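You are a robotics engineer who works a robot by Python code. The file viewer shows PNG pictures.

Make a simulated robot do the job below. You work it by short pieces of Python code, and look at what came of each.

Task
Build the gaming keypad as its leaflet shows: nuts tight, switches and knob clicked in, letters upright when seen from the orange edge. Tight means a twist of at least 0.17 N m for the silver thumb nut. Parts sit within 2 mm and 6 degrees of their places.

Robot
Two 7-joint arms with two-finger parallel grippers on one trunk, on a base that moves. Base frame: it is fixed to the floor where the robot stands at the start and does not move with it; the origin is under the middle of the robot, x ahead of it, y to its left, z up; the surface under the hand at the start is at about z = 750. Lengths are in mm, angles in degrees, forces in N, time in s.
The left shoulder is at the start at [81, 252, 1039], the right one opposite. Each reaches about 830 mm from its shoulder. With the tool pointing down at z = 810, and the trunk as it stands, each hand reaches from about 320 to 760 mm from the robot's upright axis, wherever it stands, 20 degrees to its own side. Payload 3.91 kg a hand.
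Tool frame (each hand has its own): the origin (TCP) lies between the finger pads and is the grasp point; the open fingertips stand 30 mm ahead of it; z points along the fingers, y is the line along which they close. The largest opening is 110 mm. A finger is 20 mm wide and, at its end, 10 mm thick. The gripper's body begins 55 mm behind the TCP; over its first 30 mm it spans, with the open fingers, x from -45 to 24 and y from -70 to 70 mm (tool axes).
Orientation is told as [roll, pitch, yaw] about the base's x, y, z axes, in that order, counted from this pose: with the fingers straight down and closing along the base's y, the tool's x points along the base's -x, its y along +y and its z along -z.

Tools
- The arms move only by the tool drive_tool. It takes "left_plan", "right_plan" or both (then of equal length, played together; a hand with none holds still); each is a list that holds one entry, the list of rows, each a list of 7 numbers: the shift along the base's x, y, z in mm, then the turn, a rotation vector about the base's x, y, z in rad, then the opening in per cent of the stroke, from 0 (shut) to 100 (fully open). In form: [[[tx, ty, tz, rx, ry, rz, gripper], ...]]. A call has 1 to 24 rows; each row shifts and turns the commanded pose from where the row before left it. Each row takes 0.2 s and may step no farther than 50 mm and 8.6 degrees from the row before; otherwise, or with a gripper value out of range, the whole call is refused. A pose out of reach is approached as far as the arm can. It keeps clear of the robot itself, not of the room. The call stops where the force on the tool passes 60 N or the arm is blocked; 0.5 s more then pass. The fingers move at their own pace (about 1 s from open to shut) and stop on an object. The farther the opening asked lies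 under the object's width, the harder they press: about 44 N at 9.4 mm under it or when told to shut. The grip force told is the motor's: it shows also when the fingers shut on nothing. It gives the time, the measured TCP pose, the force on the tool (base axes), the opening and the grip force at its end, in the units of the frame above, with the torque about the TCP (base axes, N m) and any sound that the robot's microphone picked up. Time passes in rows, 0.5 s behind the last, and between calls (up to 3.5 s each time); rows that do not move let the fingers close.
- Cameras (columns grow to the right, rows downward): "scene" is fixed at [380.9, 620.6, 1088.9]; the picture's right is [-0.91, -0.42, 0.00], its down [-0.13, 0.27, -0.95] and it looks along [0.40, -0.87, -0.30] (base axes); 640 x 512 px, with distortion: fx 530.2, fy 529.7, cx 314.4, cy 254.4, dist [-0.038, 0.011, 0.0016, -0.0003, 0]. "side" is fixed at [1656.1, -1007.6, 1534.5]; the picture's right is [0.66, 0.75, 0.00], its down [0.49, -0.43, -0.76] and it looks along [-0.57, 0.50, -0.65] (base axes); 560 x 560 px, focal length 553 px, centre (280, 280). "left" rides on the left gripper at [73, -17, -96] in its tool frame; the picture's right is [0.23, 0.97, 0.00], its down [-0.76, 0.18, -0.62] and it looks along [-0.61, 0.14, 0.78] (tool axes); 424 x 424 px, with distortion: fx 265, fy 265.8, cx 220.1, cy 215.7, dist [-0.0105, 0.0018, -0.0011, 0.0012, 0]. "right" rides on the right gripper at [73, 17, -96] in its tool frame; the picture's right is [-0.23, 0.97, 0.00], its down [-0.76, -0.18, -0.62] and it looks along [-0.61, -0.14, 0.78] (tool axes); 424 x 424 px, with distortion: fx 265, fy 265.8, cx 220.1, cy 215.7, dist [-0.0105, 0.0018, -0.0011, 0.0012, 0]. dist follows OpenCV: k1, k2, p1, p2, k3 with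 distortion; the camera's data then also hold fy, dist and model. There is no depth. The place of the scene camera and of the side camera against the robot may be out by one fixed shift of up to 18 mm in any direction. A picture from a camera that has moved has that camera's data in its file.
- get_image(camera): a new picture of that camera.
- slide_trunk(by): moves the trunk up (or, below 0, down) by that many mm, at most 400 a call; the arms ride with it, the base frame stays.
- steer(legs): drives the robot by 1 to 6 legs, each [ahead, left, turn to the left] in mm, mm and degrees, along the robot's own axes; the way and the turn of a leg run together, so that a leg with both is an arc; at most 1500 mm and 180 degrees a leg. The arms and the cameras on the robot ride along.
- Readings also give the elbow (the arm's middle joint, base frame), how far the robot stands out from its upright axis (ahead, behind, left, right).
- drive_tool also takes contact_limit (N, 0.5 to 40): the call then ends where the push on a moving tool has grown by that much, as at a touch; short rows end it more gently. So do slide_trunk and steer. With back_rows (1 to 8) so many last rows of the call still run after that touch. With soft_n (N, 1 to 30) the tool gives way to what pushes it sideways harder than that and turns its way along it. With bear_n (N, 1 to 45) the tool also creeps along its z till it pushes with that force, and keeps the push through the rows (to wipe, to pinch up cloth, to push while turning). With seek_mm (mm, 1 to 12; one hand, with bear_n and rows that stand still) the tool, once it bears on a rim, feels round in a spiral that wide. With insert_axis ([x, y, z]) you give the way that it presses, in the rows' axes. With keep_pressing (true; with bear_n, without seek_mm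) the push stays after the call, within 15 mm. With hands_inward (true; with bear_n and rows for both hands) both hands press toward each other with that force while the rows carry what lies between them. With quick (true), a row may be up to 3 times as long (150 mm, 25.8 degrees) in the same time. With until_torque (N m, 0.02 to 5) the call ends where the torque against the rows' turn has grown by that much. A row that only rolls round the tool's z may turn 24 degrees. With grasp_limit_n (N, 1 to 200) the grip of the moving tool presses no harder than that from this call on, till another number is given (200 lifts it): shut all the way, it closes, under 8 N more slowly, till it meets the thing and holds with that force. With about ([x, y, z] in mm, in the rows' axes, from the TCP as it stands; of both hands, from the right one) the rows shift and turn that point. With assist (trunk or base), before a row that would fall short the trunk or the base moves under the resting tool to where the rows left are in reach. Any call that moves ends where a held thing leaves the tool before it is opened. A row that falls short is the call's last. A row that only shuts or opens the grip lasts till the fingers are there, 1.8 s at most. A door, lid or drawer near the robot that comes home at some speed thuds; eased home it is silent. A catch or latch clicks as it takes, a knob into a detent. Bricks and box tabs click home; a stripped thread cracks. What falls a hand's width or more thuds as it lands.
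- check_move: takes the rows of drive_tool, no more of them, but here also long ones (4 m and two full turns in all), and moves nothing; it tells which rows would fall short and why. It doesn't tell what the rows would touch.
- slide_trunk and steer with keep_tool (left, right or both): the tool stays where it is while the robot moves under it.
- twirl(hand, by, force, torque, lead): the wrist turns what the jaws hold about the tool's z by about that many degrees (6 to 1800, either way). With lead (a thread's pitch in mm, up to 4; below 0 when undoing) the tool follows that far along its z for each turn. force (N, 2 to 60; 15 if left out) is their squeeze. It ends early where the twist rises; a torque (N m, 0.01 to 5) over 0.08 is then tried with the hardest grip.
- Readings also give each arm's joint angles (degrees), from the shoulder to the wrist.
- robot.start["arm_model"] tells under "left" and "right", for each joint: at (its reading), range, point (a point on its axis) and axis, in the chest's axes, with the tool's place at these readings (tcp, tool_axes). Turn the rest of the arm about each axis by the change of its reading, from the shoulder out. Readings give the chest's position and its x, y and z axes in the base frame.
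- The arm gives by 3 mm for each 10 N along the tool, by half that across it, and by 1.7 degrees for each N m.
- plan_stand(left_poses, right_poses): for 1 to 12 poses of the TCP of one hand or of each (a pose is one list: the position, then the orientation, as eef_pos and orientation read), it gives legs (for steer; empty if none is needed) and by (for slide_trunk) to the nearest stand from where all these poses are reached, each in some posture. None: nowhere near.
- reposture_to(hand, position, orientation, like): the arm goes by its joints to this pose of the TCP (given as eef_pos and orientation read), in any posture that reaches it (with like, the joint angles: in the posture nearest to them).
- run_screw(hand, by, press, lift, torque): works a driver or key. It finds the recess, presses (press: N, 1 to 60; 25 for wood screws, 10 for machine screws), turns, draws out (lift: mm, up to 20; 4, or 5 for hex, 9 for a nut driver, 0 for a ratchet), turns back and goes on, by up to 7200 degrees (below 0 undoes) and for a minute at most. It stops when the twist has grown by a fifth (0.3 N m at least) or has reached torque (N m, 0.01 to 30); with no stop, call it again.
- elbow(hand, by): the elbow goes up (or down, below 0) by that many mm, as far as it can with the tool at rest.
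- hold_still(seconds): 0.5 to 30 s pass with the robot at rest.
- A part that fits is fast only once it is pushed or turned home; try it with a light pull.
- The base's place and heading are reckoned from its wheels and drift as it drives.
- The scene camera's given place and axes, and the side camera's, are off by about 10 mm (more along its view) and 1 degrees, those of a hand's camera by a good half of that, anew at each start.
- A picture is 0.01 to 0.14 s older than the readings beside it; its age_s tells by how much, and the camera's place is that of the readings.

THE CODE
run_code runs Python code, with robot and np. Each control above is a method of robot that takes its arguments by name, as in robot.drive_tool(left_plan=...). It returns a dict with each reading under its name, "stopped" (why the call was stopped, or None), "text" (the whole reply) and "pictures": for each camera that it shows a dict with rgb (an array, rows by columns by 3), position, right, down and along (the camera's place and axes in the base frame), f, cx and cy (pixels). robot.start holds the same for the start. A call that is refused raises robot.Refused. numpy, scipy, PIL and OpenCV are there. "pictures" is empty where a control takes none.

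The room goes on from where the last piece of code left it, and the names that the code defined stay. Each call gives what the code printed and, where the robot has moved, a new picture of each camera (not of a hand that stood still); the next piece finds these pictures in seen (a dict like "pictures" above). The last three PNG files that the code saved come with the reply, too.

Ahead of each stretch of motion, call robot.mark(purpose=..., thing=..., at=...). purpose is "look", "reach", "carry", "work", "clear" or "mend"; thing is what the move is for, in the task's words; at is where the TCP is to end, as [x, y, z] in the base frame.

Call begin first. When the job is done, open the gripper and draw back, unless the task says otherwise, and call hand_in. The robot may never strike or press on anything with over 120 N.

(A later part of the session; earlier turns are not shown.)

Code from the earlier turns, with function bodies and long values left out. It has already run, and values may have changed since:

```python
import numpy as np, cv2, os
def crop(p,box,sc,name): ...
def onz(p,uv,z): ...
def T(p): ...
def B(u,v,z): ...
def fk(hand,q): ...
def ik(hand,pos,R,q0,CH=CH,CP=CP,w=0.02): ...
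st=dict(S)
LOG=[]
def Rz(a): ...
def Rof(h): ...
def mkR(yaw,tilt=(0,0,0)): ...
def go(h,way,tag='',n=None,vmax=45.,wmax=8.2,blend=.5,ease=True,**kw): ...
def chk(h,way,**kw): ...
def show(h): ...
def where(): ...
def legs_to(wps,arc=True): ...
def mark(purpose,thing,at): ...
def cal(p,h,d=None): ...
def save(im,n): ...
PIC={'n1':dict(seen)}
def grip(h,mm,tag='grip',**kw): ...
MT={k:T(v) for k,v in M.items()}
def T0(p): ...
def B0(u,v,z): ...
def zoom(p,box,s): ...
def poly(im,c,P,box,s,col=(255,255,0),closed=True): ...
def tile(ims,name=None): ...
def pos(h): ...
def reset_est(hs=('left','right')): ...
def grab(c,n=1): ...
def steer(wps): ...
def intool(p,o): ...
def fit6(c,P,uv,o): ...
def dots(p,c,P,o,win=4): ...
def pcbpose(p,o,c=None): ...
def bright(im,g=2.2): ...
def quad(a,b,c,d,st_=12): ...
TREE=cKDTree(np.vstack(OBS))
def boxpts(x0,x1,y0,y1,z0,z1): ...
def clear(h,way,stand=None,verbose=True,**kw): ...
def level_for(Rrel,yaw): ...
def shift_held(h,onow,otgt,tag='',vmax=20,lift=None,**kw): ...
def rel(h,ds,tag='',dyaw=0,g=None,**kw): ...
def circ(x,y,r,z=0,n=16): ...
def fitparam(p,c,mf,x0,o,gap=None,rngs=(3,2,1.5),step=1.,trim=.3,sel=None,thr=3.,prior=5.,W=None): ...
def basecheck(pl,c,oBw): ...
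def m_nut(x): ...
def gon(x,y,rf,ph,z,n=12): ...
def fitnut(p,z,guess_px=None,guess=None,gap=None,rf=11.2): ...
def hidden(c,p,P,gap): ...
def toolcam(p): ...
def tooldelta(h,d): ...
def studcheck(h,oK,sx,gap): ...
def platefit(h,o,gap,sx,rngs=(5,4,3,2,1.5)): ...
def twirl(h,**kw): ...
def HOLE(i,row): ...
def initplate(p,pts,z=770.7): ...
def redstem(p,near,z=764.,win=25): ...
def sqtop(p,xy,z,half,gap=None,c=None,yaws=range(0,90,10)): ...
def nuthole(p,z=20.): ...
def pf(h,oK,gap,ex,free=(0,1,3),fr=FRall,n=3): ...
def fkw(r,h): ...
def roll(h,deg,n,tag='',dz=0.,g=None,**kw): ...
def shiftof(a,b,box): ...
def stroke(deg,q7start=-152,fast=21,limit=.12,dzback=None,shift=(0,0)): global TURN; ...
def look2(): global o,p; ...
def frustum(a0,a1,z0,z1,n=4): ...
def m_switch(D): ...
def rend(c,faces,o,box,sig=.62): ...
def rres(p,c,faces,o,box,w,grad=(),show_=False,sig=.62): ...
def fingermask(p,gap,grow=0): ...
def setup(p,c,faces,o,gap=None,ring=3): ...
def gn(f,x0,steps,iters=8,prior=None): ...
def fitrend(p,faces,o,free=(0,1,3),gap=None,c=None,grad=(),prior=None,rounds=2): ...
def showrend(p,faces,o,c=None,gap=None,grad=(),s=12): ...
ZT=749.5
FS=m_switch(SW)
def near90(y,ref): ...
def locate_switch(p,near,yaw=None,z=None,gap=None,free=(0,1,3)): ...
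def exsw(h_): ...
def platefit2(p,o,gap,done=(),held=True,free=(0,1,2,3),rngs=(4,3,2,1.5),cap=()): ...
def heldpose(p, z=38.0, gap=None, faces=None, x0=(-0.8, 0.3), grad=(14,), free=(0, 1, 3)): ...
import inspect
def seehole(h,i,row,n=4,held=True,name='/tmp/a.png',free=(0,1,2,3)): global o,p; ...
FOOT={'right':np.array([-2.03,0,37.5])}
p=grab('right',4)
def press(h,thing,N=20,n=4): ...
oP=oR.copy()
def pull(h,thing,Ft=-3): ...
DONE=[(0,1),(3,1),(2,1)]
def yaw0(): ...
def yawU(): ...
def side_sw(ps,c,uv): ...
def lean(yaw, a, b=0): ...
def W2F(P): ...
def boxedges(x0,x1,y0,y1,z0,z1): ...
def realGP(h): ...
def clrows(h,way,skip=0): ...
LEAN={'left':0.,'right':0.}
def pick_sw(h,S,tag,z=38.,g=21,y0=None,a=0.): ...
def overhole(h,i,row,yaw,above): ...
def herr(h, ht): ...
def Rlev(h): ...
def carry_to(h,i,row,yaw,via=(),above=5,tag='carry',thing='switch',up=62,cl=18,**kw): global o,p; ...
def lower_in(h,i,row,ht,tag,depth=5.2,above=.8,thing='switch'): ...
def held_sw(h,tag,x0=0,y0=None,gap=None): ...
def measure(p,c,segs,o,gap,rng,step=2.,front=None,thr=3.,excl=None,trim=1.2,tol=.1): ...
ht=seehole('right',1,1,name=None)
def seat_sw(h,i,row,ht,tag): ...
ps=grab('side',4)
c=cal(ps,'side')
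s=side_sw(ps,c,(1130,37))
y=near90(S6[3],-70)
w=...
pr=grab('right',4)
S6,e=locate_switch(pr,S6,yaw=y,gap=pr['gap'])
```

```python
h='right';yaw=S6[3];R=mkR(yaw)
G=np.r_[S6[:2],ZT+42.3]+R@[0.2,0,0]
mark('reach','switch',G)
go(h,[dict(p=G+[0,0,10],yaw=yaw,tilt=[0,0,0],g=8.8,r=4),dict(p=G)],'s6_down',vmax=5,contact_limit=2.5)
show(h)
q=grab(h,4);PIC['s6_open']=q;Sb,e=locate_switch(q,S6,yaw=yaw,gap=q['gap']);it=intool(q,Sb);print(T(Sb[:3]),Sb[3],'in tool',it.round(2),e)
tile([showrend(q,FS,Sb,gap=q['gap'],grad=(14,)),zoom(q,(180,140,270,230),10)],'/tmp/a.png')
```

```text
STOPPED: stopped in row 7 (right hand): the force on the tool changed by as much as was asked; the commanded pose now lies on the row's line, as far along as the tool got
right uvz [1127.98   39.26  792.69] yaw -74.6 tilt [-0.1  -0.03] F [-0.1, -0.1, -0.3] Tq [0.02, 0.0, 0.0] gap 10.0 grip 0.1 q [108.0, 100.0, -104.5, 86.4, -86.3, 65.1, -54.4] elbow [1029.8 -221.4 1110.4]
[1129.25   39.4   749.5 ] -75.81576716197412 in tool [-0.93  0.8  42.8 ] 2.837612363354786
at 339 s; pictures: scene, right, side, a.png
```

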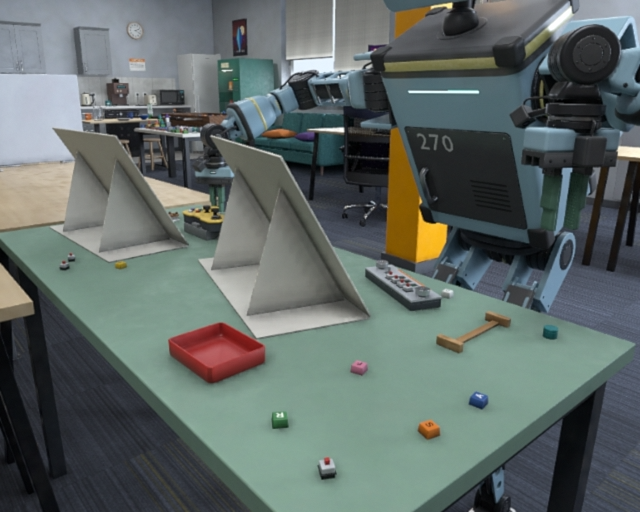

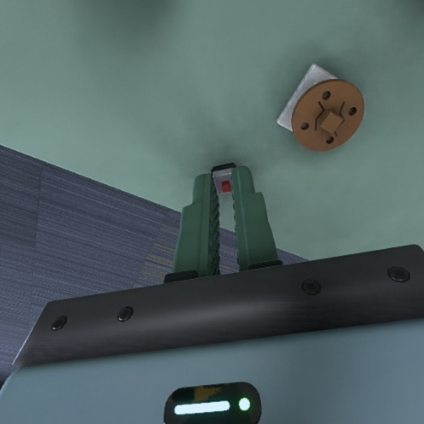

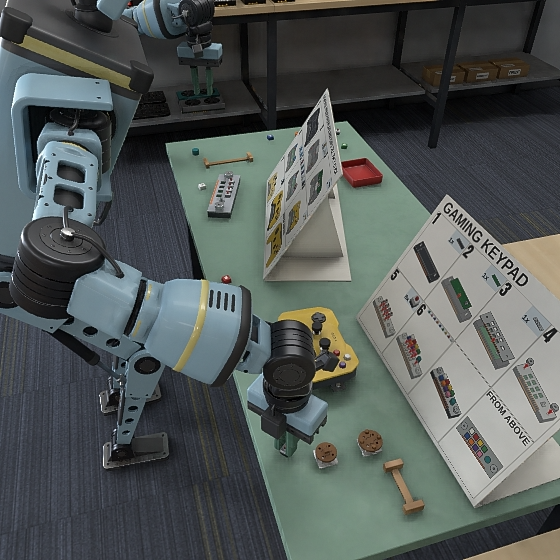

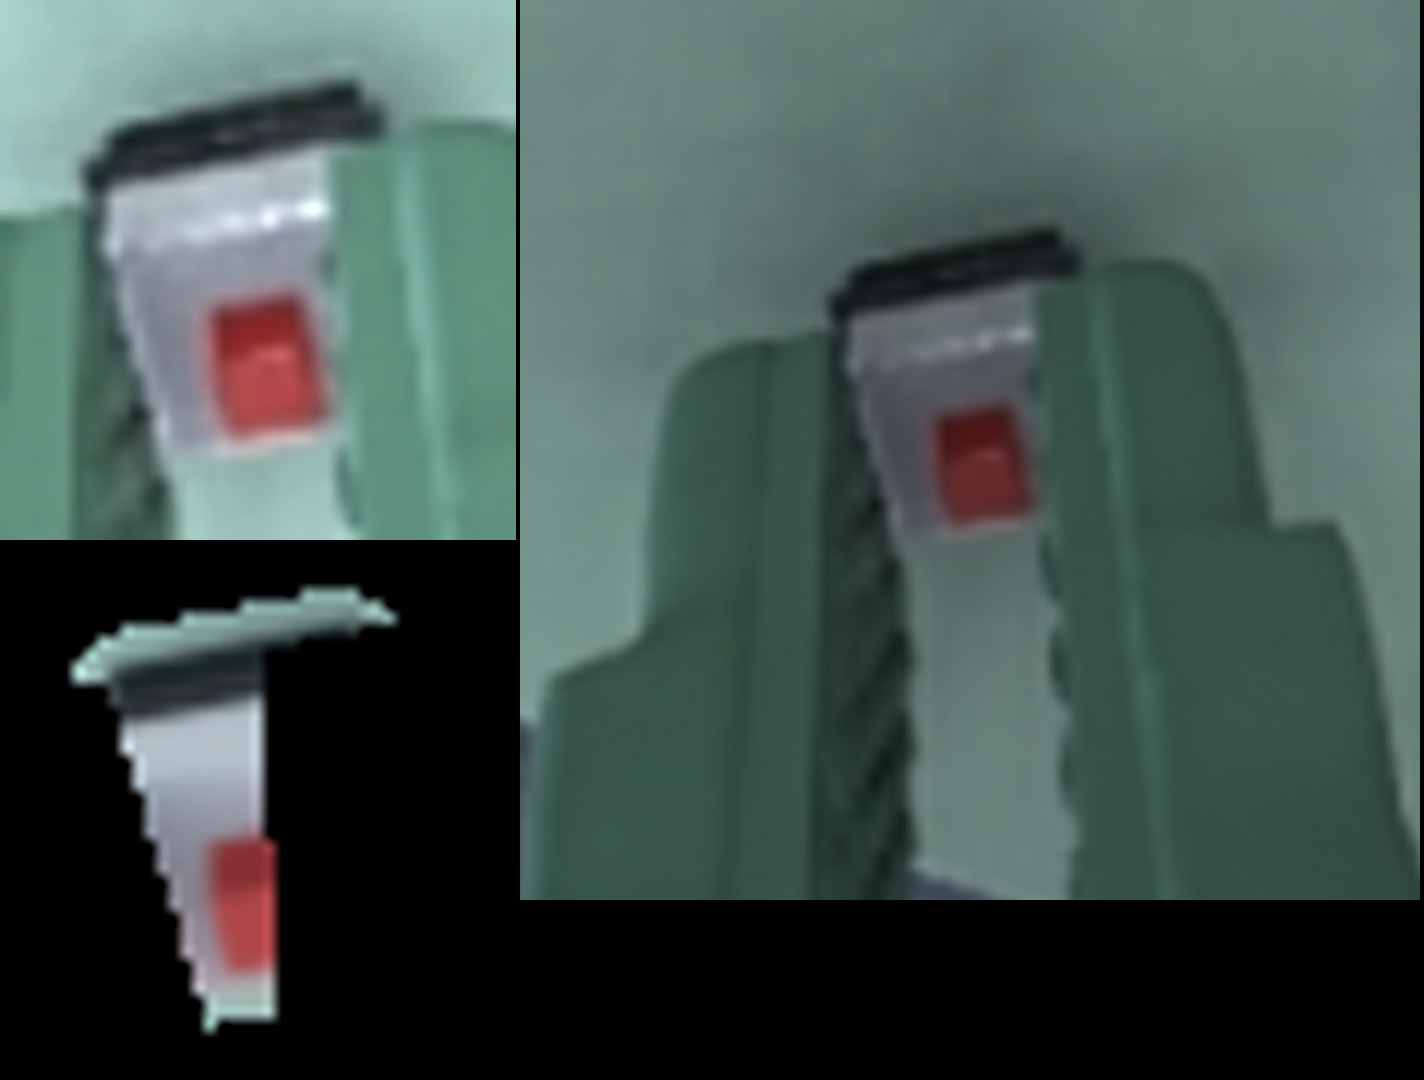

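```python
grip(h,0);show(h)
q=grab(h,4);PIC['s6_held']=q
Sh,e=fitrend(q,FS,Sb,grad=(14,),gap=q['gap']);print(intool(q,Sh),Sh[3],e)
tile([zoom(PIC['s6_open'],(190,145,260,215),12),zoom(q,(190,145,260,215),12)],'/tmp/a.png')
```

```text
right uvz [1128.47   39.64  792.24] yaw -74.6 tilt [-0.1  -0.03] F [0.2, 0.2, 0.6] Tq [-0.01, -0.02, 0.0] gap 3.8 grip 43.9 q [108.0, 100.0, -104.5, 86.3, -86.2, 65.1, -54.6] elbow [1029.8 -221.4 1110.4]
[-0.44 -0.09 42.88] -75.32137795381077 1.1493079879275792
at 339 s; pictures: scene, right, side, a.png
```

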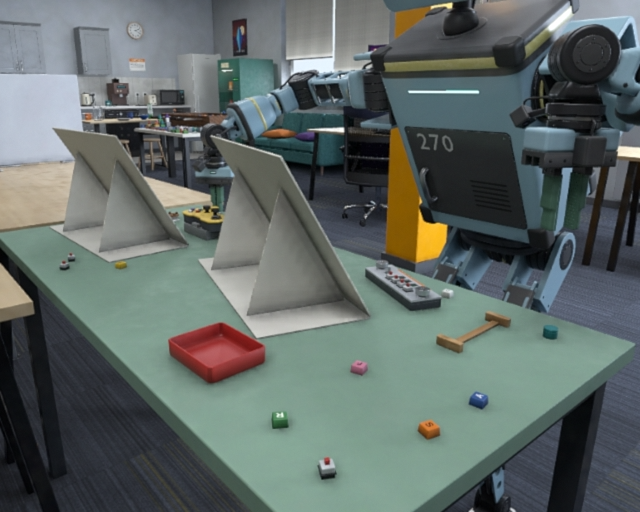

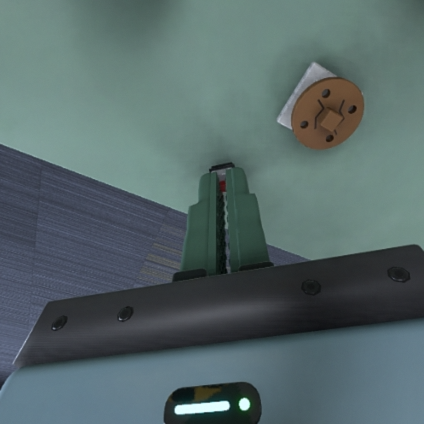

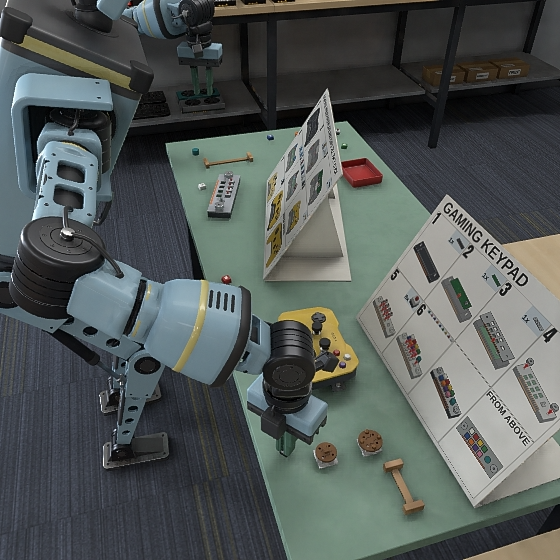

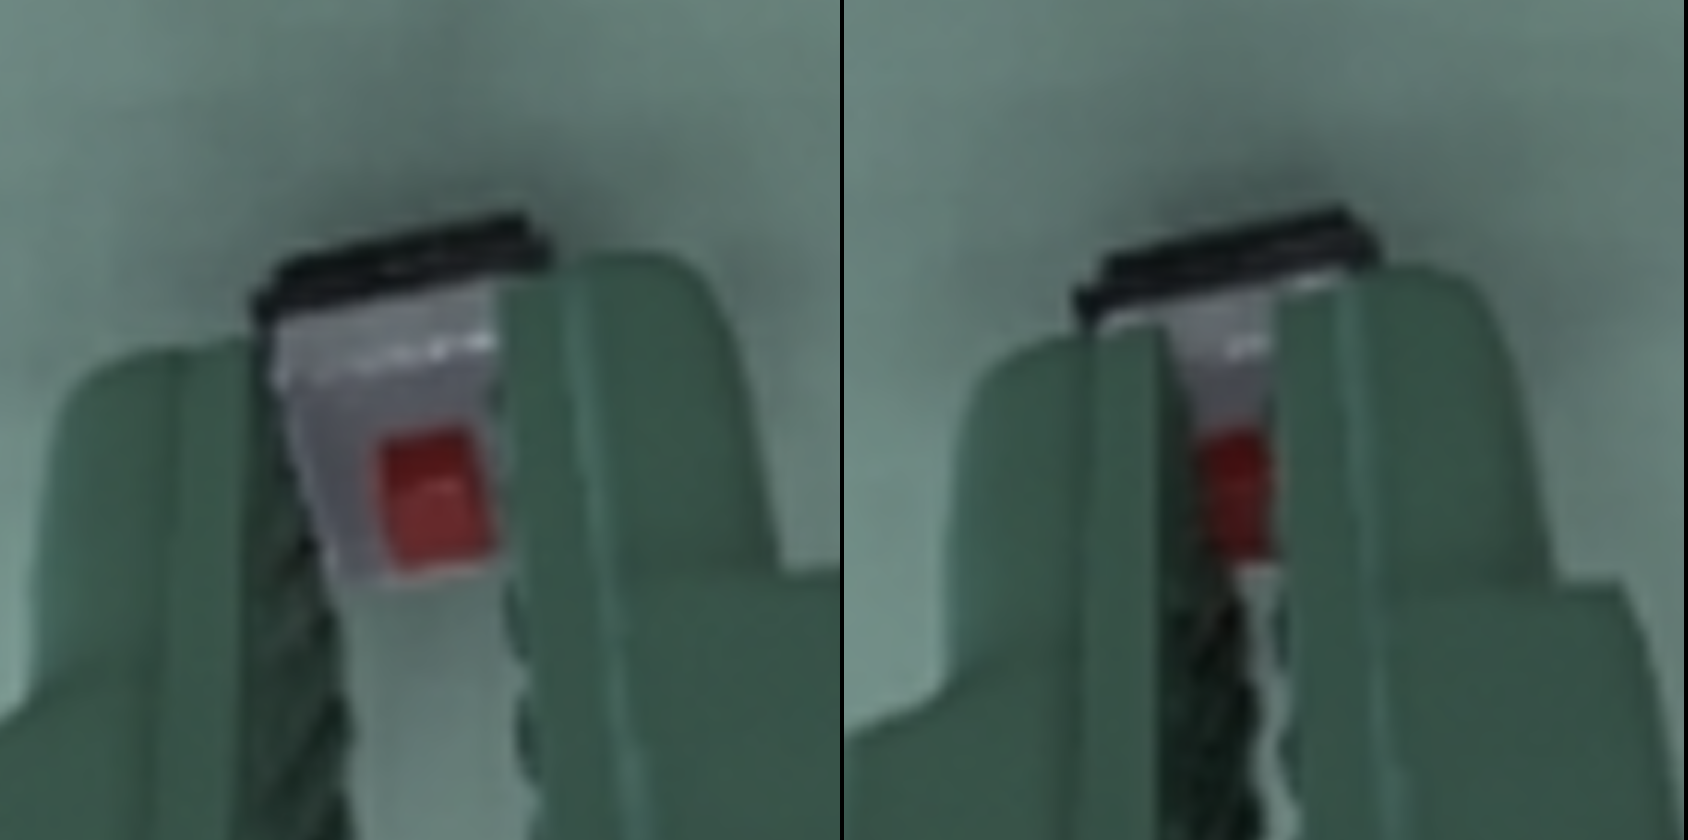

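```python
src=inspect.getsource(platefit2).replace("for z in(20,39)","for z in(20,FOOT[p['hand']][2]+1)");exec(src);SRC={'platefit2':src}
FOOT['right']=np.array([-.3,0,42.9]);LEAN['right']=0.
via=[dict(p=B(1060,36,878),r=60),dict(p=B(700,68,876),r=150)]
ht=carry_to('right',3,-1,-45.6,via=via,up=45,tag='s6_over')
tile([zoom(PIC['s6_held'],(190,145,260,215),10),zoom(p,(190,145,260,215),10)],'/tmp/b.png')
```

```text
right clearance {'upper': (81, 17), 'elbow': (72, 17), 'fore': (89, 16), 'wrist': (98, 0), 'body': (72, 9), 'fing': (48, 6)} of 21 ik err 1.1 q [106.0, 2.0, -97.0, 105.0, -104.0, 86.0, 35.0] elbow [ 675.  131. 1037.]
every row is in reach
right uvz [370.69  82.81 817.52] yaw -46.0 tilt [0.15 0.28] F [-0.2, -0.7, -0.5] Tq [0.04, 0.01, 0.02] gap 3.8 grip 43.6 q [105.9, 1.8, -96.7, 105.0, -104.5, 86.3, 35.9] elbow [ 674.55  131.27 1033.5 ]
plate [359.81 101.09 771.16] yaw -45.79 e 0.08 123 hole in tool [-0.78  1.99 46.61] dyaw 0.21
err [-0.48  1.99  3.71]
at 344 s; pictures: scene, right, side, a.png, b.png
```

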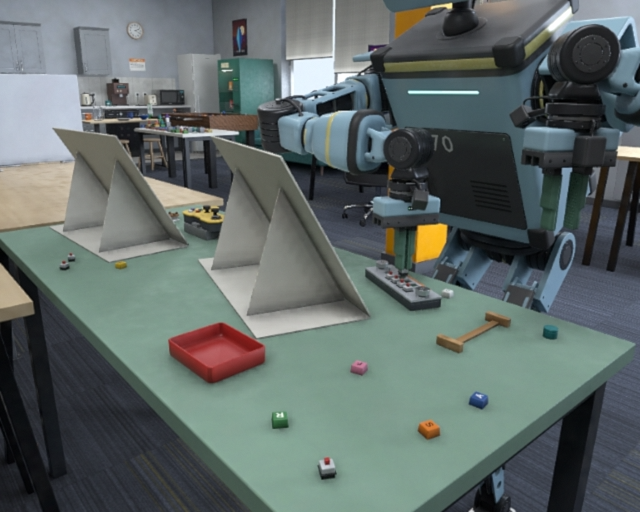

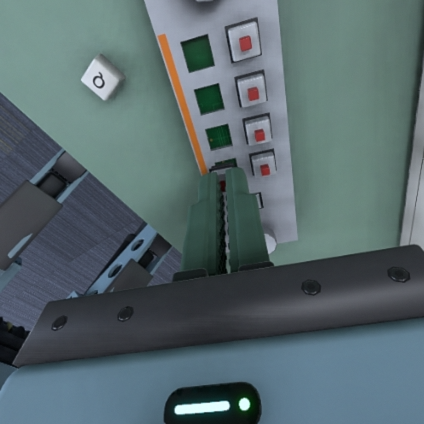

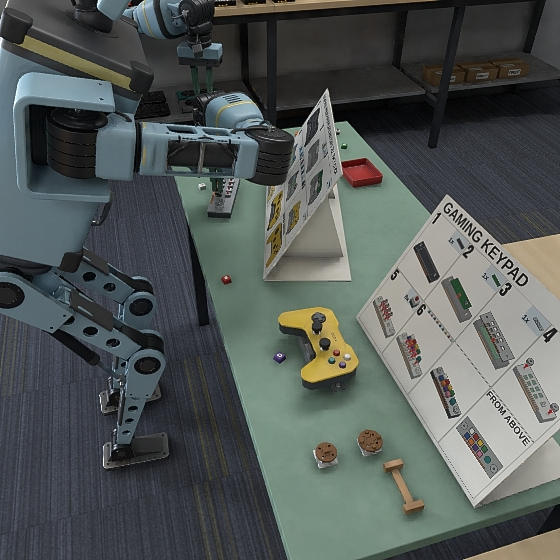

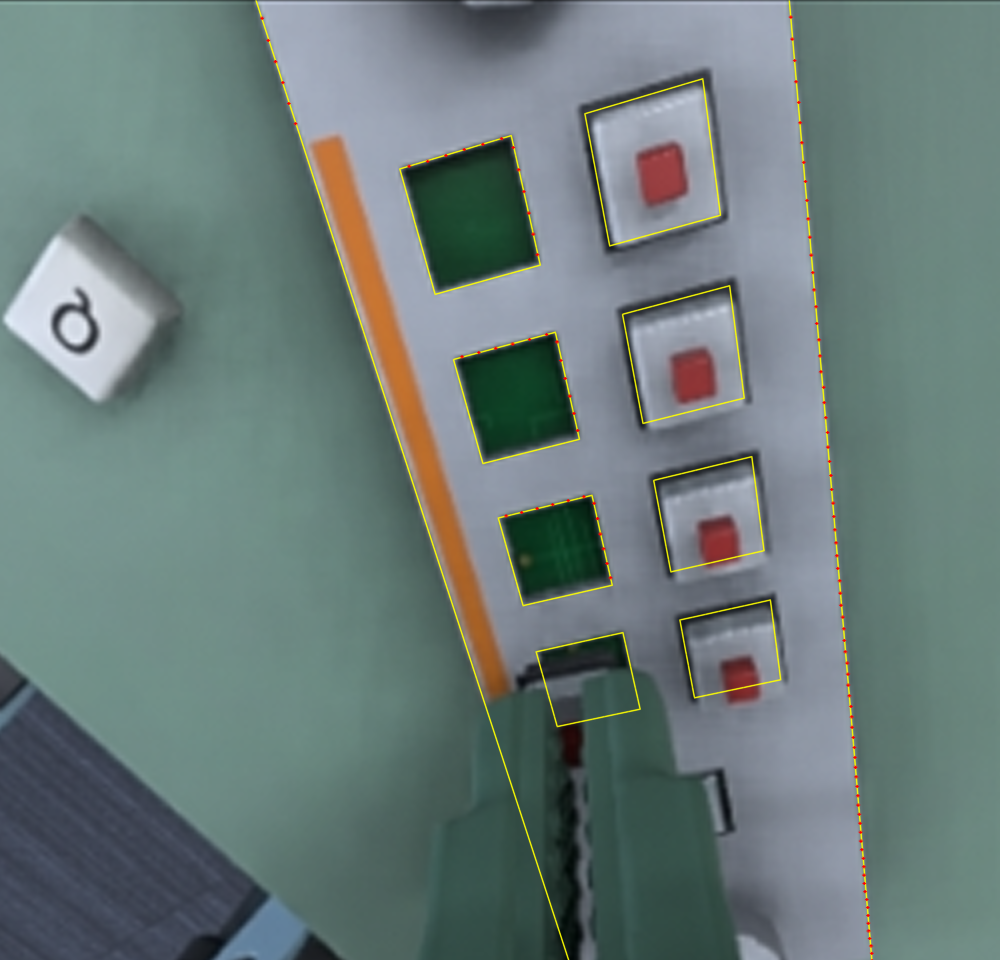

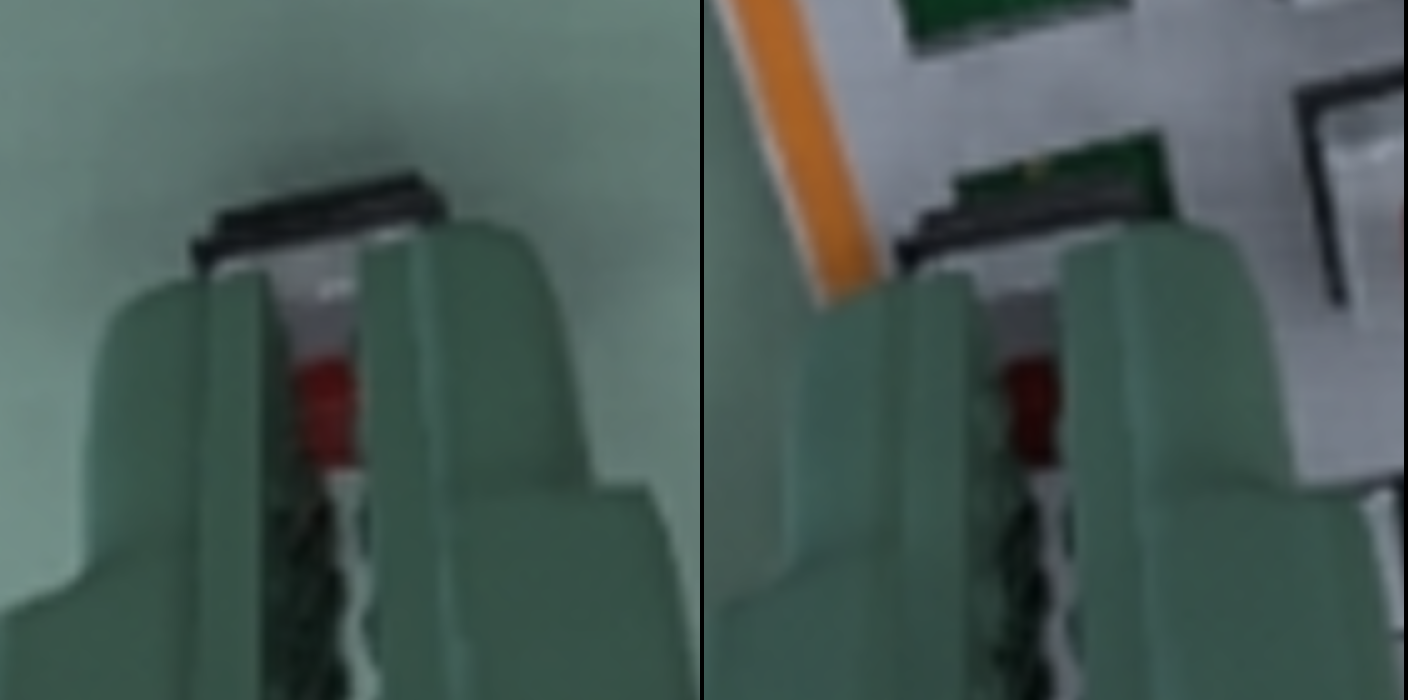

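```python
print(seat_sw('right',3,-1,ht,'s6'))
```

```text
plate [360.21 100.99 771.19] yaw -45.76 e 0.08 124 hole in tool [-1.29 -0.24 44.13] dyaw 0.24
err [-0.99 -0.24  1.23]
right uvz [372.4   84.1  809.22] yaw -46.0 tilt [0.15 0.28] F [-0.2, 1.0, 1.4] Tq [-0.04, 0.0, 0.02] gap 3.8 grip 43.7 q [105.3, 2.1, -97.4, 104.5, -105.2, 85.7, 35.3] elbow [ 677.95  130.08 1031.2 ]
plate [359.8  101.2  770.39] yaw -45.81 e 0.08 122 hole in tool [ 0.2  -0.27 38.99] dyaw 0.19
err [ 0.5  -0.27 -3.91]
>> heard: snap
right uvz [372.19  83.2  807.61] yaw -46.0 tilt [0.22 0.21] F [2.0, -1.7, 15.2] Tq [-0.05, -0.08, 0.0] gap 3.8 grip 44.5 q [105.1, 2.0, -97.5, 104.3, -105.5, 85.6, 35.3] elbow [ 676.98  130.52 1029.4 ]
up 7.3 right uvz [372.33  83.37 807.65] yaw -46.0 tilt [0.08 0.35] F [-2.3, -0.2, -2.4] Tq [-0.03, 0.07, 0.04] gap 3.8 grip 44.1 q [105.1, 2.2, -97.4, 104.5, -105.3, 85.6, 35.2] elbow [ 678.96  130.76 1027.6 ]
plate [360.43 100.66 770.88] yaw -45.68 e 0.07 123 hole in tool [-0.08 -0.09 37.3 ] dyaw 0.32
err [ 0.22 -0.09 -5.6 ]
True
at 348 s; pictures: scene, right, side
```

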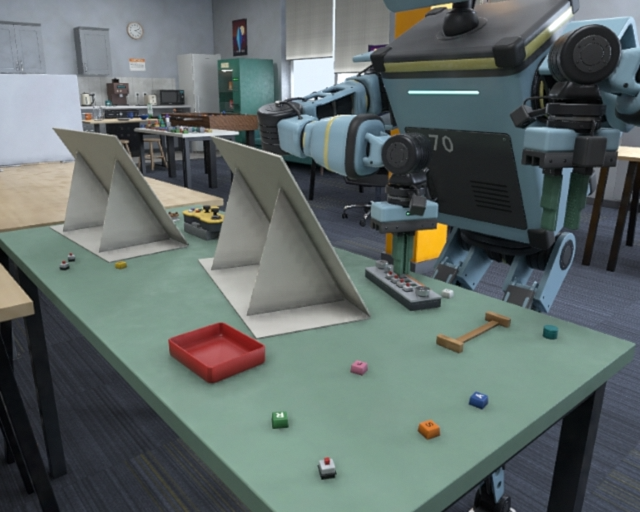

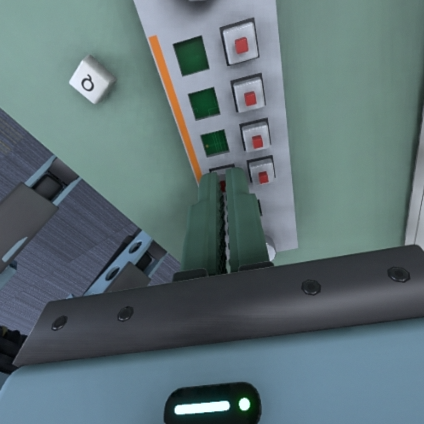

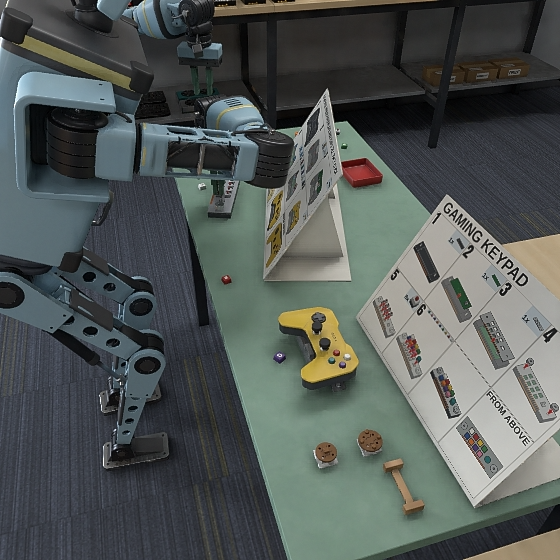

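```python
oP[:3]=B(359.9,101.1,771.3);oP[3]=-45.74
sc_=grab('scene',6);cs=cal(sc_,'scene');ps=grab('side',6);c=cal(ps,'side')
MAP={}
for nm,uv in(('s1',(81,530)),('s7',(877,543)),('s8',(919,518))):
    print(nm);s=side_sw(sc_,cs,uv);MAP[nm]=np.r_[T0(s[:3]),(s[3]-yaw0())%90]
tile([zoom(sc_,(0,220,140,330),7),zoom(ps,(440,200,560,560),2.2)],'/tmp/a.png')
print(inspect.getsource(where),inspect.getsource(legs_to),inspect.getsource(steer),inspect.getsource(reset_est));print(MT)
```

```text
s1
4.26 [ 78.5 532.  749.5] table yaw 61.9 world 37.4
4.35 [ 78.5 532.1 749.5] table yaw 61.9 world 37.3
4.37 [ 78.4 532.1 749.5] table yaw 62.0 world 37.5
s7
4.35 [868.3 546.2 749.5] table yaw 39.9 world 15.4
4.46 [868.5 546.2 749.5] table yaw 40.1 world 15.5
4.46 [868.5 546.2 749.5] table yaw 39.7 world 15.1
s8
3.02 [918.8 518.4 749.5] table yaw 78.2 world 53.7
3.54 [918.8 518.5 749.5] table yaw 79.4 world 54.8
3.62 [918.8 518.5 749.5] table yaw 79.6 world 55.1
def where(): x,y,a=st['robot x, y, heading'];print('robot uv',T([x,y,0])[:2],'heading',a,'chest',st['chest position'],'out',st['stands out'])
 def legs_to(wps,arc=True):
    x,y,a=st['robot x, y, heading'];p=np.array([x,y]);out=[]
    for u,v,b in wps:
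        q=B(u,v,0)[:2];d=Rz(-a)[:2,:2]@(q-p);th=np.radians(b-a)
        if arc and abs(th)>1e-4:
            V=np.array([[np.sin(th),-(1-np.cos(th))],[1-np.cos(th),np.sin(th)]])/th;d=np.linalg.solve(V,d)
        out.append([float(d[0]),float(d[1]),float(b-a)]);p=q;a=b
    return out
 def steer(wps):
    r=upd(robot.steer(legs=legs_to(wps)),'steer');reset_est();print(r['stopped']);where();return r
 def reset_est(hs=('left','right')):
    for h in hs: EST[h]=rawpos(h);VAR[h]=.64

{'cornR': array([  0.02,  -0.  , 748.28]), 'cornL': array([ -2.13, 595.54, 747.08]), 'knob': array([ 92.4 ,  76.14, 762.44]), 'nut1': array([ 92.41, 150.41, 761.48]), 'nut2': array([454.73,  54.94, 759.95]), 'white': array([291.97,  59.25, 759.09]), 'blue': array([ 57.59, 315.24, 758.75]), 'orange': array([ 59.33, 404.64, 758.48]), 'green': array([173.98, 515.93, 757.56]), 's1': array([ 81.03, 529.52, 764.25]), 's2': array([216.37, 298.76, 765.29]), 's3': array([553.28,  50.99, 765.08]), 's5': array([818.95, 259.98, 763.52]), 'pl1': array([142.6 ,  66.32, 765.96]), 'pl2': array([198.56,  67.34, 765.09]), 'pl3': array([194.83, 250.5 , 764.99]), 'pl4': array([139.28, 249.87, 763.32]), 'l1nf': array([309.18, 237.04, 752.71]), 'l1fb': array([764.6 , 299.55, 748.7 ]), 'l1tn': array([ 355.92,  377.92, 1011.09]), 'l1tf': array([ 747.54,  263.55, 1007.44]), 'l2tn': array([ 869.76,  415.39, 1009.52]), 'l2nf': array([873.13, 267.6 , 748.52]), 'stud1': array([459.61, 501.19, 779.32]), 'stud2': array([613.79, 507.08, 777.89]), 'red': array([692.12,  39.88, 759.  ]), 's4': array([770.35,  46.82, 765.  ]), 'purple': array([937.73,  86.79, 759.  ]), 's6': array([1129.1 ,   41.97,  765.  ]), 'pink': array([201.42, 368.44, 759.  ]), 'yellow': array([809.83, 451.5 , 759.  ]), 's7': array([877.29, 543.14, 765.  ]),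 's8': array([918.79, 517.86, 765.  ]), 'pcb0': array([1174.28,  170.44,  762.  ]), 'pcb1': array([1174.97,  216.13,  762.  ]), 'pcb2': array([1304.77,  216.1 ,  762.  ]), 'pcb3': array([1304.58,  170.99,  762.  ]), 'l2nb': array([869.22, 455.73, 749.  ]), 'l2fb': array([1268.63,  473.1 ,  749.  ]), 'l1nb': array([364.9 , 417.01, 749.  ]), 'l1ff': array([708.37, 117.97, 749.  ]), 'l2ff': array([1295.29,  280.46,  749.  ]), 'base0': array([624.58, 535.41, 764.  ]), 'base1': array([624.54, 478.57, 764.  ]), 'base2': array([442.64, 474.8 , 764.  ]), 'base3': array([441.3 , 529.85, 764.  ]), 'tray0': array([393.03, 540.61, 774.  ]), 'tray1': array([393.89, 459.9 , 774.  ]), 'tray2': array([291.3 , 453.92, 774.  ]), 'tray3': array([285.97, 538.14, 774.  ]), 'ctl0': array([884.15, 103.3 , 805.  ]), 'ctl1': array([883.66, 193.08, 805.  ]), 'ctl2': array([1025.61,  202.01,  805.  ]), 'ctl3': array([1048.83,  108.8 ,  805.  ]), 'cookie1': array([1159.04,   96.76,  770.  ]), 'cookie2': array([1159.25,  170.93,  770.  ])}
at 348 s; pictures: a.png
```

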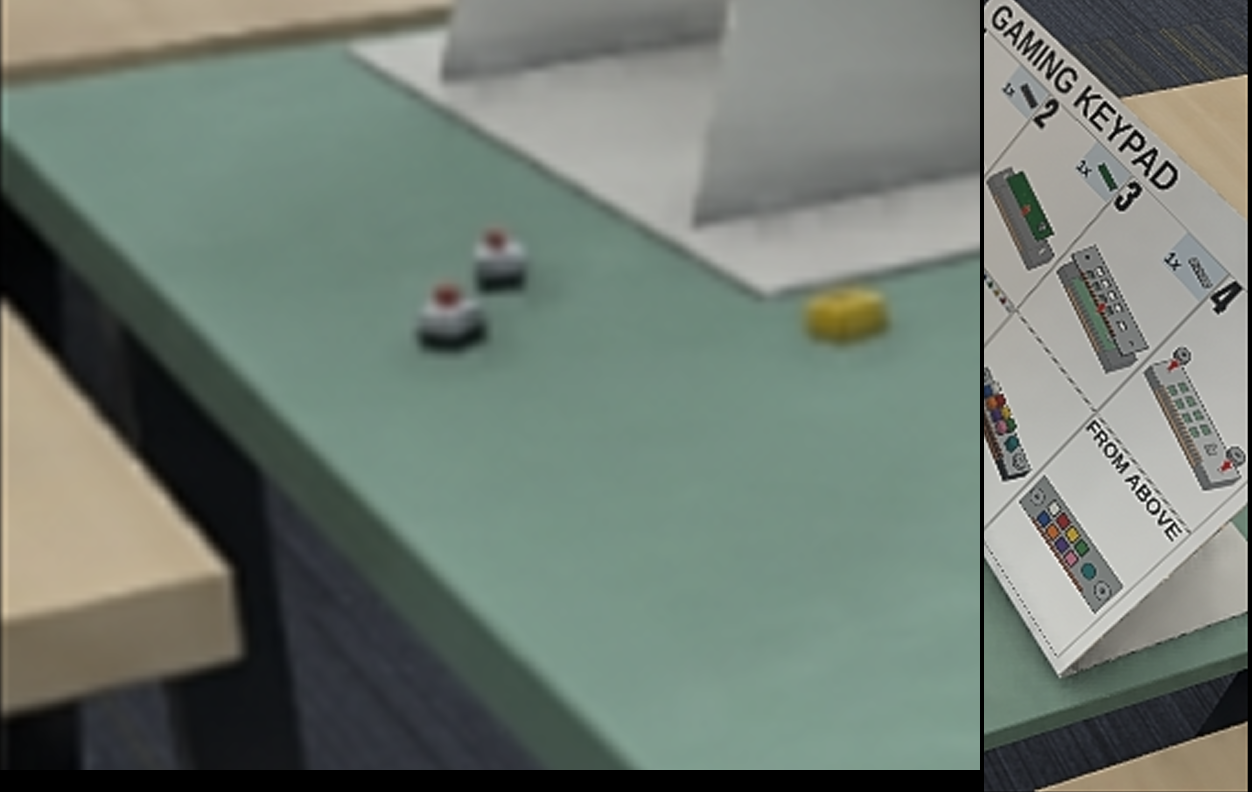

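```python
for z in(720,750,780):
    print(z,'desk corner',T0(onz(cs,(32.5,301.5),z)),'side edge',T0(onz(c,(504,244),z)),T0(onz(c,(559,234),z)))
print('scene cam',T0(np.array(cs['position'])))
im=zoom(ps,(0,0,560,560),2)
def ring(u,v,r,z): return np.array([B0(u+r*np.cos(a),v+r*np.sin(a),z) for a in np.linspace(0,2*np.pi,30)])
for u,v in((-390,300),(-270,880),(40,980),(430,850)): poly(im,c,ring(u,v,330,0),(0,0,560,560),2,(255,255,0),False)
save(im,'/tmp/a.png')
def chest_at(u,v,hd):
    x,y,a=st['robot x, y, heading'];Rd=Rz(hd-a)
    return Rd@np.array(st['chest axes']).T,B(u,v,0)+Rd@(np.array(st['chest position'])-[x,y,0])
def clear_at(h,stand,poses,q0,pr=True):
    CHc,CPc=chest_at(*stand);q=np.array(q0,float);best={};emax=0;G_=realGP(h)
    for i,(P,R) in enumerate(poses):
        q,e=ik(h,P,R,q,CHc,CPc,w=.01);emax=max(emax,e);J=[CHc@x+CPc for x in fk(h,q)[2]]
        parts=dict(upper=(np.linspace(J[1],J[3],8),55),elbow=(J[3][None],64),fore=(np.linspace(J[3],J[5],8)[1:-1],60),wrist=(np.linspace(J[5],P-120*R[:,2],4),52),body=(G_@R.T+P,0))
        for k,(pts,rad) in parts.items():
            d=TREE.query(T(pts))[0].min()-rad
            if k not in best or d<best[k]:best[k]=round(float(d))
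    if pr:print(h,stand,best,'err %.1f'%emax,'q',q.round().astype(int).tolist(),'elbow',T(J[3]).round())
    return best,emax,q
qn=[100,50,-90,110,-95,80,-20]
for stand in((430,850,-115),(430,850,-90),(430,850,-75),(430,850,-60),(400,850,-70)):
    for h,nm in(('right','s7'),('left','s8')):
        m=MAP[nm];yw=near90(m[3]+yawU(),stand[2]+(-70 if h=='right' else 70))
        print(nm,'yaw %.0f'%yw,end=' ');clear_at(h,stand,[(B(m[0],m[1],ZT+z),mkR(yw)) for z in(100,43)],qn)
```

```text
720 desk corner [798.82 625.81 720.  ] side edge [709.54 728.99 720.  ] [711.03 886.91 720.  ]
750 desk corner [715.51 640.75 750.  ] side edge [742.65 697.71 750.  ] [744.08 849.76 750.  ]
780 desk corner [632.2  655.68 780.  ] side edge [775.76 666.44 780.  ] [777.13 812.61 780.  ]
scene cam [-230.72  810.4  1090.75]
s7 yaw -165 right (430, 850, -115) {'upper': 73, 'elbow': 64, 'fore': 69, 'wrist': 84, 'body': 80} err 174.8 q [85, -21, -90, 77, -126, 63, -33] elbow [327. 531. 944.]
s8 yaw -36 left (430, 850, -115) {'upper': 320, 'elbow': 311, 'fore': 79, 'wrist': 50, 'body': 38} err 0.0 q [97, 96, -94, 120, -102, 67, -75] elbow [1020.  780. 1110.]
s7 yaw -165 right (430, 850, -90) {'upper': 83, 'elbow': 74, 'fore': 97, 'wrist': 78, 'body': 80} err 58.7 q [100, -21, -90, 58, -110, 75, -26] elbow [ 485.  487. 1012.]
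s8 yaw -36 left (430, 850, -90) {'upper': 333, 'elbow': 324, 'fore': 83, 'wrist': 50, 'body': 38} err 0.0 q [104, 54, -92, 101, -101, 78, -79] elbow [1010.  805. 1052.]
s7 yaw -165 right (430, 850, -75) {'upper': 104, 'elbow': 95, 'fore': 71, 'wrist': 78, 'body': 80} err 0.0 q [105, -17, -94, 50, -100, 81, -23] elbow [ 570.  485. 1033.]
s8 yaw -36 left (430, 850, -75) {'upper': 345, 'elbow': 336, 'fore': 85, 'wrist': 50, 'body': 38} err 0.0 q [106, 29, -93, 83, -100, 80, -87] elbow [ 967.  817. 1043.]
s7 yaw -165 right (430, 850, -60) {'upper': 41, 'elbow': 32, 'fore': 59, 'wrist': 78, 'body': 80} err 0.0 q [105, 8, -93, 75, -102, 82, -7] elbow [ 597.  406. 1030.]
s8 yaw 54 left (430, 850, -60) {'upper': 351, 'elbow': 342, 'fore': 86, 'wrist': 50, 'body': 19} err 0.0 q [106, 4, -92, 58, -100, 81, -11] elbow [ 896.  822. 1034.]
s7 yaw -165 right (400, 850, -70) {'upper': 109, 'elbow': 100, 'fore': 72, 'wrist': 78, 'body': 80} err 0.0 q [105, -15, -93, 45, -100, 81, -24] elbow [ 569.  492. 1035.]
s8 yaw -36 left (400, 850, -70) {'upper': 350, 'elbow': 341, 'fore': 86, 'wrist': 50, 'body': 38} err 0.0 q [107, 21, -93, 70, -98, 80, -96] elbow [ 918.  821. 1042.]
at 348 s; pictures: a.png
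```

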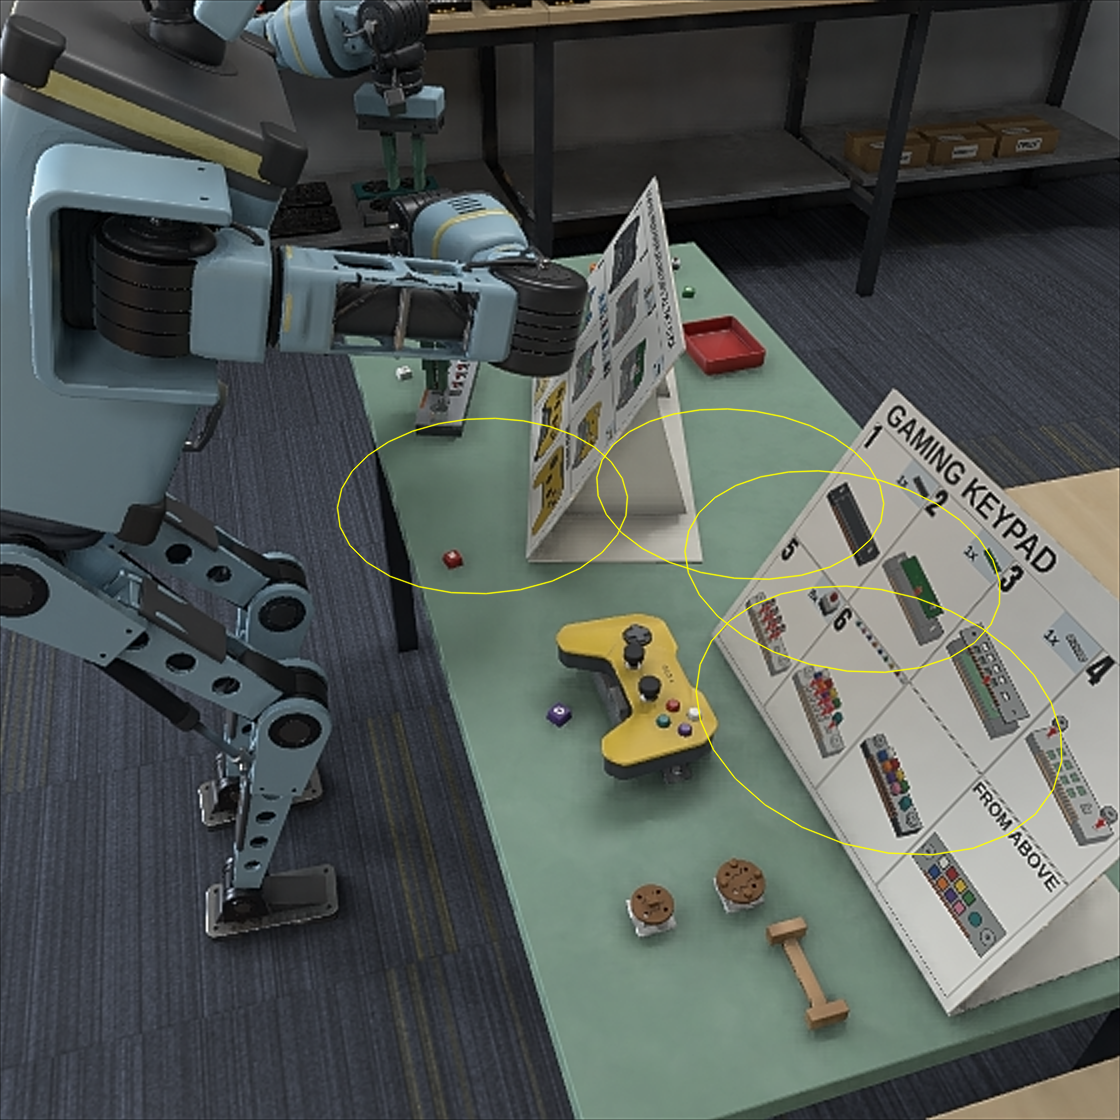

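```python
def simdrive(wps,lift={'left':0,'right':0},n=12):
    x,y,a=st['robot x, y, heading'];p0=np.array([x,y,0.]);pts={}
    for h in('left','right'):
        q=np.array(st[h+'_joint angles'],float);CHc=np.array(st['chest axes']).T;CPc=np.array(st['chest position']);J=[CHc@v+CPc for v in fk(h,q)[2]]
        pts[h+' arm']=((np.vstack([np.linspace(J[1],J[3],6),np.linspace(J[3],J[5],6)])-p0)@Rz(a),64)
        pts[h+' hand']=((np.vstack([realGP(h),boxpts(-10,10,-20,20,0,44)])@Rof(h).T+pos(h)+[0,0,lift[h]]-p0)@Rz(a),0)
    P=p0.copy();best={};path=[]
    for dx,dy,dth in legs_to(wps):
        dm=1e9
        for k in range(n):
            a+=dth/n/2;P=P+Rz(a)@[dx/n,dy/n,0];a+=dth/n/2;u,v,_=T(P);path.append((u,v))
            dt=np.hypot(max(-u,0,u-1322),max(-v,0,v-597));dd=np.hypot(max(735-u,0),max(637-v,0));dm=min(dm,dt)
            best['desk']=min(best.get('desk',1e9),round(dd))
            for nm,(X,r) in pts.items(): best[nm]=min(best.get(nm,1e9),round(TREE.query(T(X@Rz(a).T+P))[0].min()-r))
        print('leg',round(dx),round(dy),round(dth),'min table dist',round(dm))
    print(best)
WP=[(250,-365,60),(-230,-280,25),(-370,120,-15),(-335,720,-46),(-40,945,-66),(440,850,-70)]
simdrive(WP,lift={'left':0,'right':70})
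for h,nm in(('right','s7'),('left','s8')):
  for stand in((440,850,-70),(425,865,-72),(455,835,-68)):
    m=MAP[nm];yw=near90(m[3]+yawU(),stand[2]+(-70 if h=='right' else 50))
    print(nm,'yaw %.0f'%yw,end=' ');clear_at(h,stand,[(B(m[0],m[1],ZT+z),mkR(yw)) for z in(100,43)],qn)
```

```text
leg -110 193 -6 min table dist 273
leg -111 483 -35 min table dist 349
leg 77 426 -40 min table dist 346
leg -28 608 -31 min table dist 357
leg 135 348 -20 min table dist 317
leg 414 261 -4 min table dist 253
{'desk': 295, 'left arm': 354, 'left hand': 296, 'right arm': 14, 'right hand': 146}
s7 yaw -165 right (440, 850, -70) {'upper': 72, 'elbow': 63, 'fore': 65, 'wrist': 78, 'body': 80} err 0.0 q [105, -6, -94, 63, -101, 82, -15] elbow [ 581.  444. 1031.]
s7 yaw -165 right (425, 865, -72) {'upper': 102, 'elbow': 93, 'fore': 71, 'wrist': 78, 'body': 80} err 0.0 q [105, -12, -93, 52, -100, 81, -22] elbow [ 571.  483. 1034.]
s7 yaw -165 right (455, 835, -68) {'upper': 46, 'elbow': 37, 'fore': 60, 'wrist': 78, 'body': 80} err 0.0 q [105, -1, -94, 73, -102, 83, -8] elbow [ 594.  412. 1029.]
s8 yaw -36 left (440, 850, -70) {'upper': 347, 'elbow': 338, 'fore': 85, 'wrist': 50, 'body': 38} err 0.0 q [107, 21, -93, 77, -99, 80, -89] elbow [ 957.  819. 1041.]
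s8 yaw -36 left (425, 865, -72) {'upper': 349, 'elbow': 340, 'fore': 86, 'wrist': 50, 'body': 38} err 0.0 q [107, 22, -93, 73, -99, 80, -92] elbow [ 943.  820. 1041.]
s8 yaw -36 left (455, 835, -68) {'upper': 345, 'elbow': 336, 'fore': 85, 'wrist': 50, 'body': 38} err 0.0 q [107, 20, -94, 80, -100, 80, -87] elbow [ 970.  817. 1040.]
at 348 s; pictures: none, as the robot has not moved
```

```python
P=pos('right')+[0,0,110]
mark('clear','switch',P)
grip('right',11)
go('right',[dict(p=P,tilt=[0,0,0])],'s6_up');show('right')
pr=grab('right',4);PIC['five']=pr;crop(pr,(110,0,330,240),4,'/tmp/a.png')
WP=[(250,-365,60),(-230,-280,25),(-370,120,-15),(-335,730,-46),(30,965,-70),(432,856,-71)]
simdrive(WP)
```

```text
right uvz [371.74  82.86 918.78] yaw -46.1 tilt [ 0.07 -0.21] F [1.1, 0.0, -0.3] Tq [-0.03, -0.01, -0.02] gap 10.9 grip 0.1 q [114.3, 1.3, -86.6, 107.6, -93.5, 94.8, 37.5] elbow [ 672.09  137.85 1087.7 ]
leg -110 193 -6 min table dist 273
leg -111 483 -35 min table dist 349
leg 77 426 -40 min table dist 346
leg -29 618 -31 min table dist 360
leg 176 400 -24 min table dist 316
leg 358 213 -1 min table dist 259
{'desk': 303, 'left arm': 354, 'left hand': 296, 'right arm': 47, 'right hand': 167}
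at 349 s; pictures: scene, right, side, a.png
```

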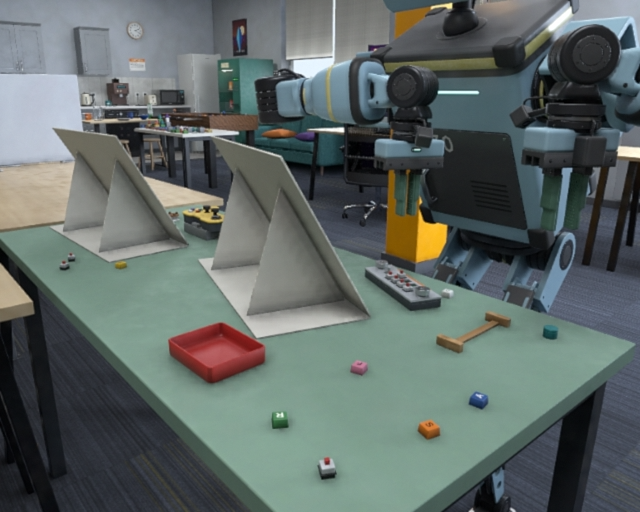

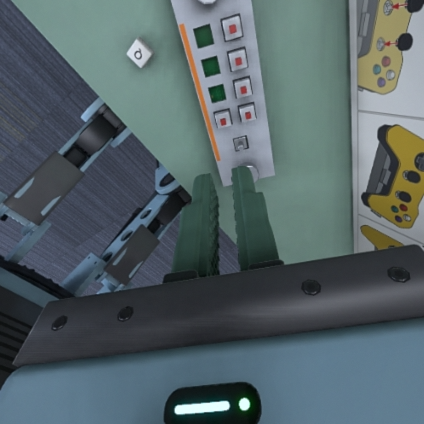

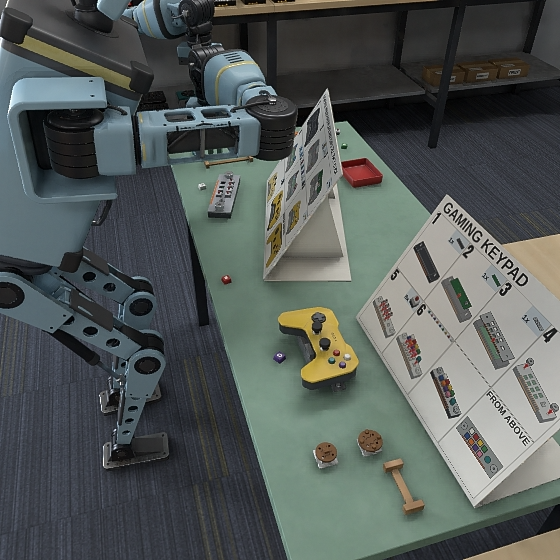

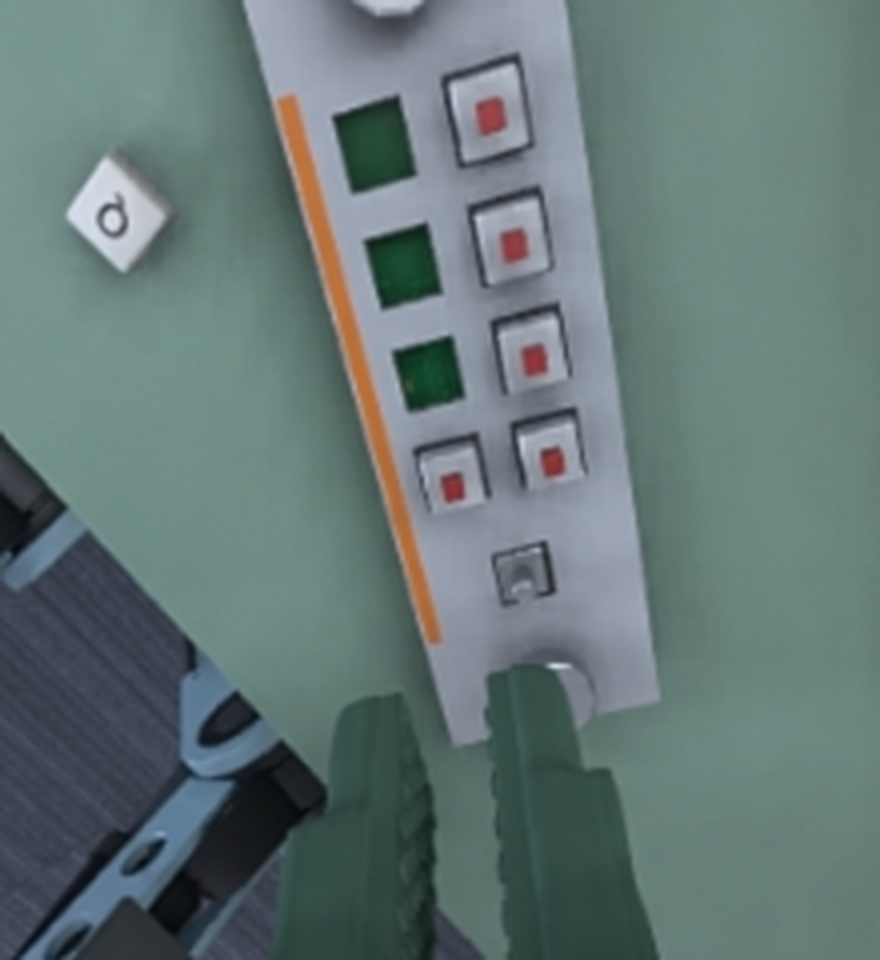

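```python
mark('reach','switch',B(870,546,ZT+43))
r=steer(WP[:5])
pl=grab('left',2);pr=grab('right',2);PIC['L0_l']=pl;PIC['L0_r']=pr
tile([cv2.resize(pl['rgb'],None,fx=2,fy=2),cv2.resize(pr['rgb'],None,fx=2,fy=2)],'/tmp/a.png')
```

```text
None
robot uv [-21.66 982.67] heading -65.8 chest [666.1, 620.2, 1121.6] out [464.0, 299.0, 645.0, 310.0]
at 369 s; pictures: scene, right, left, side, a.png
```

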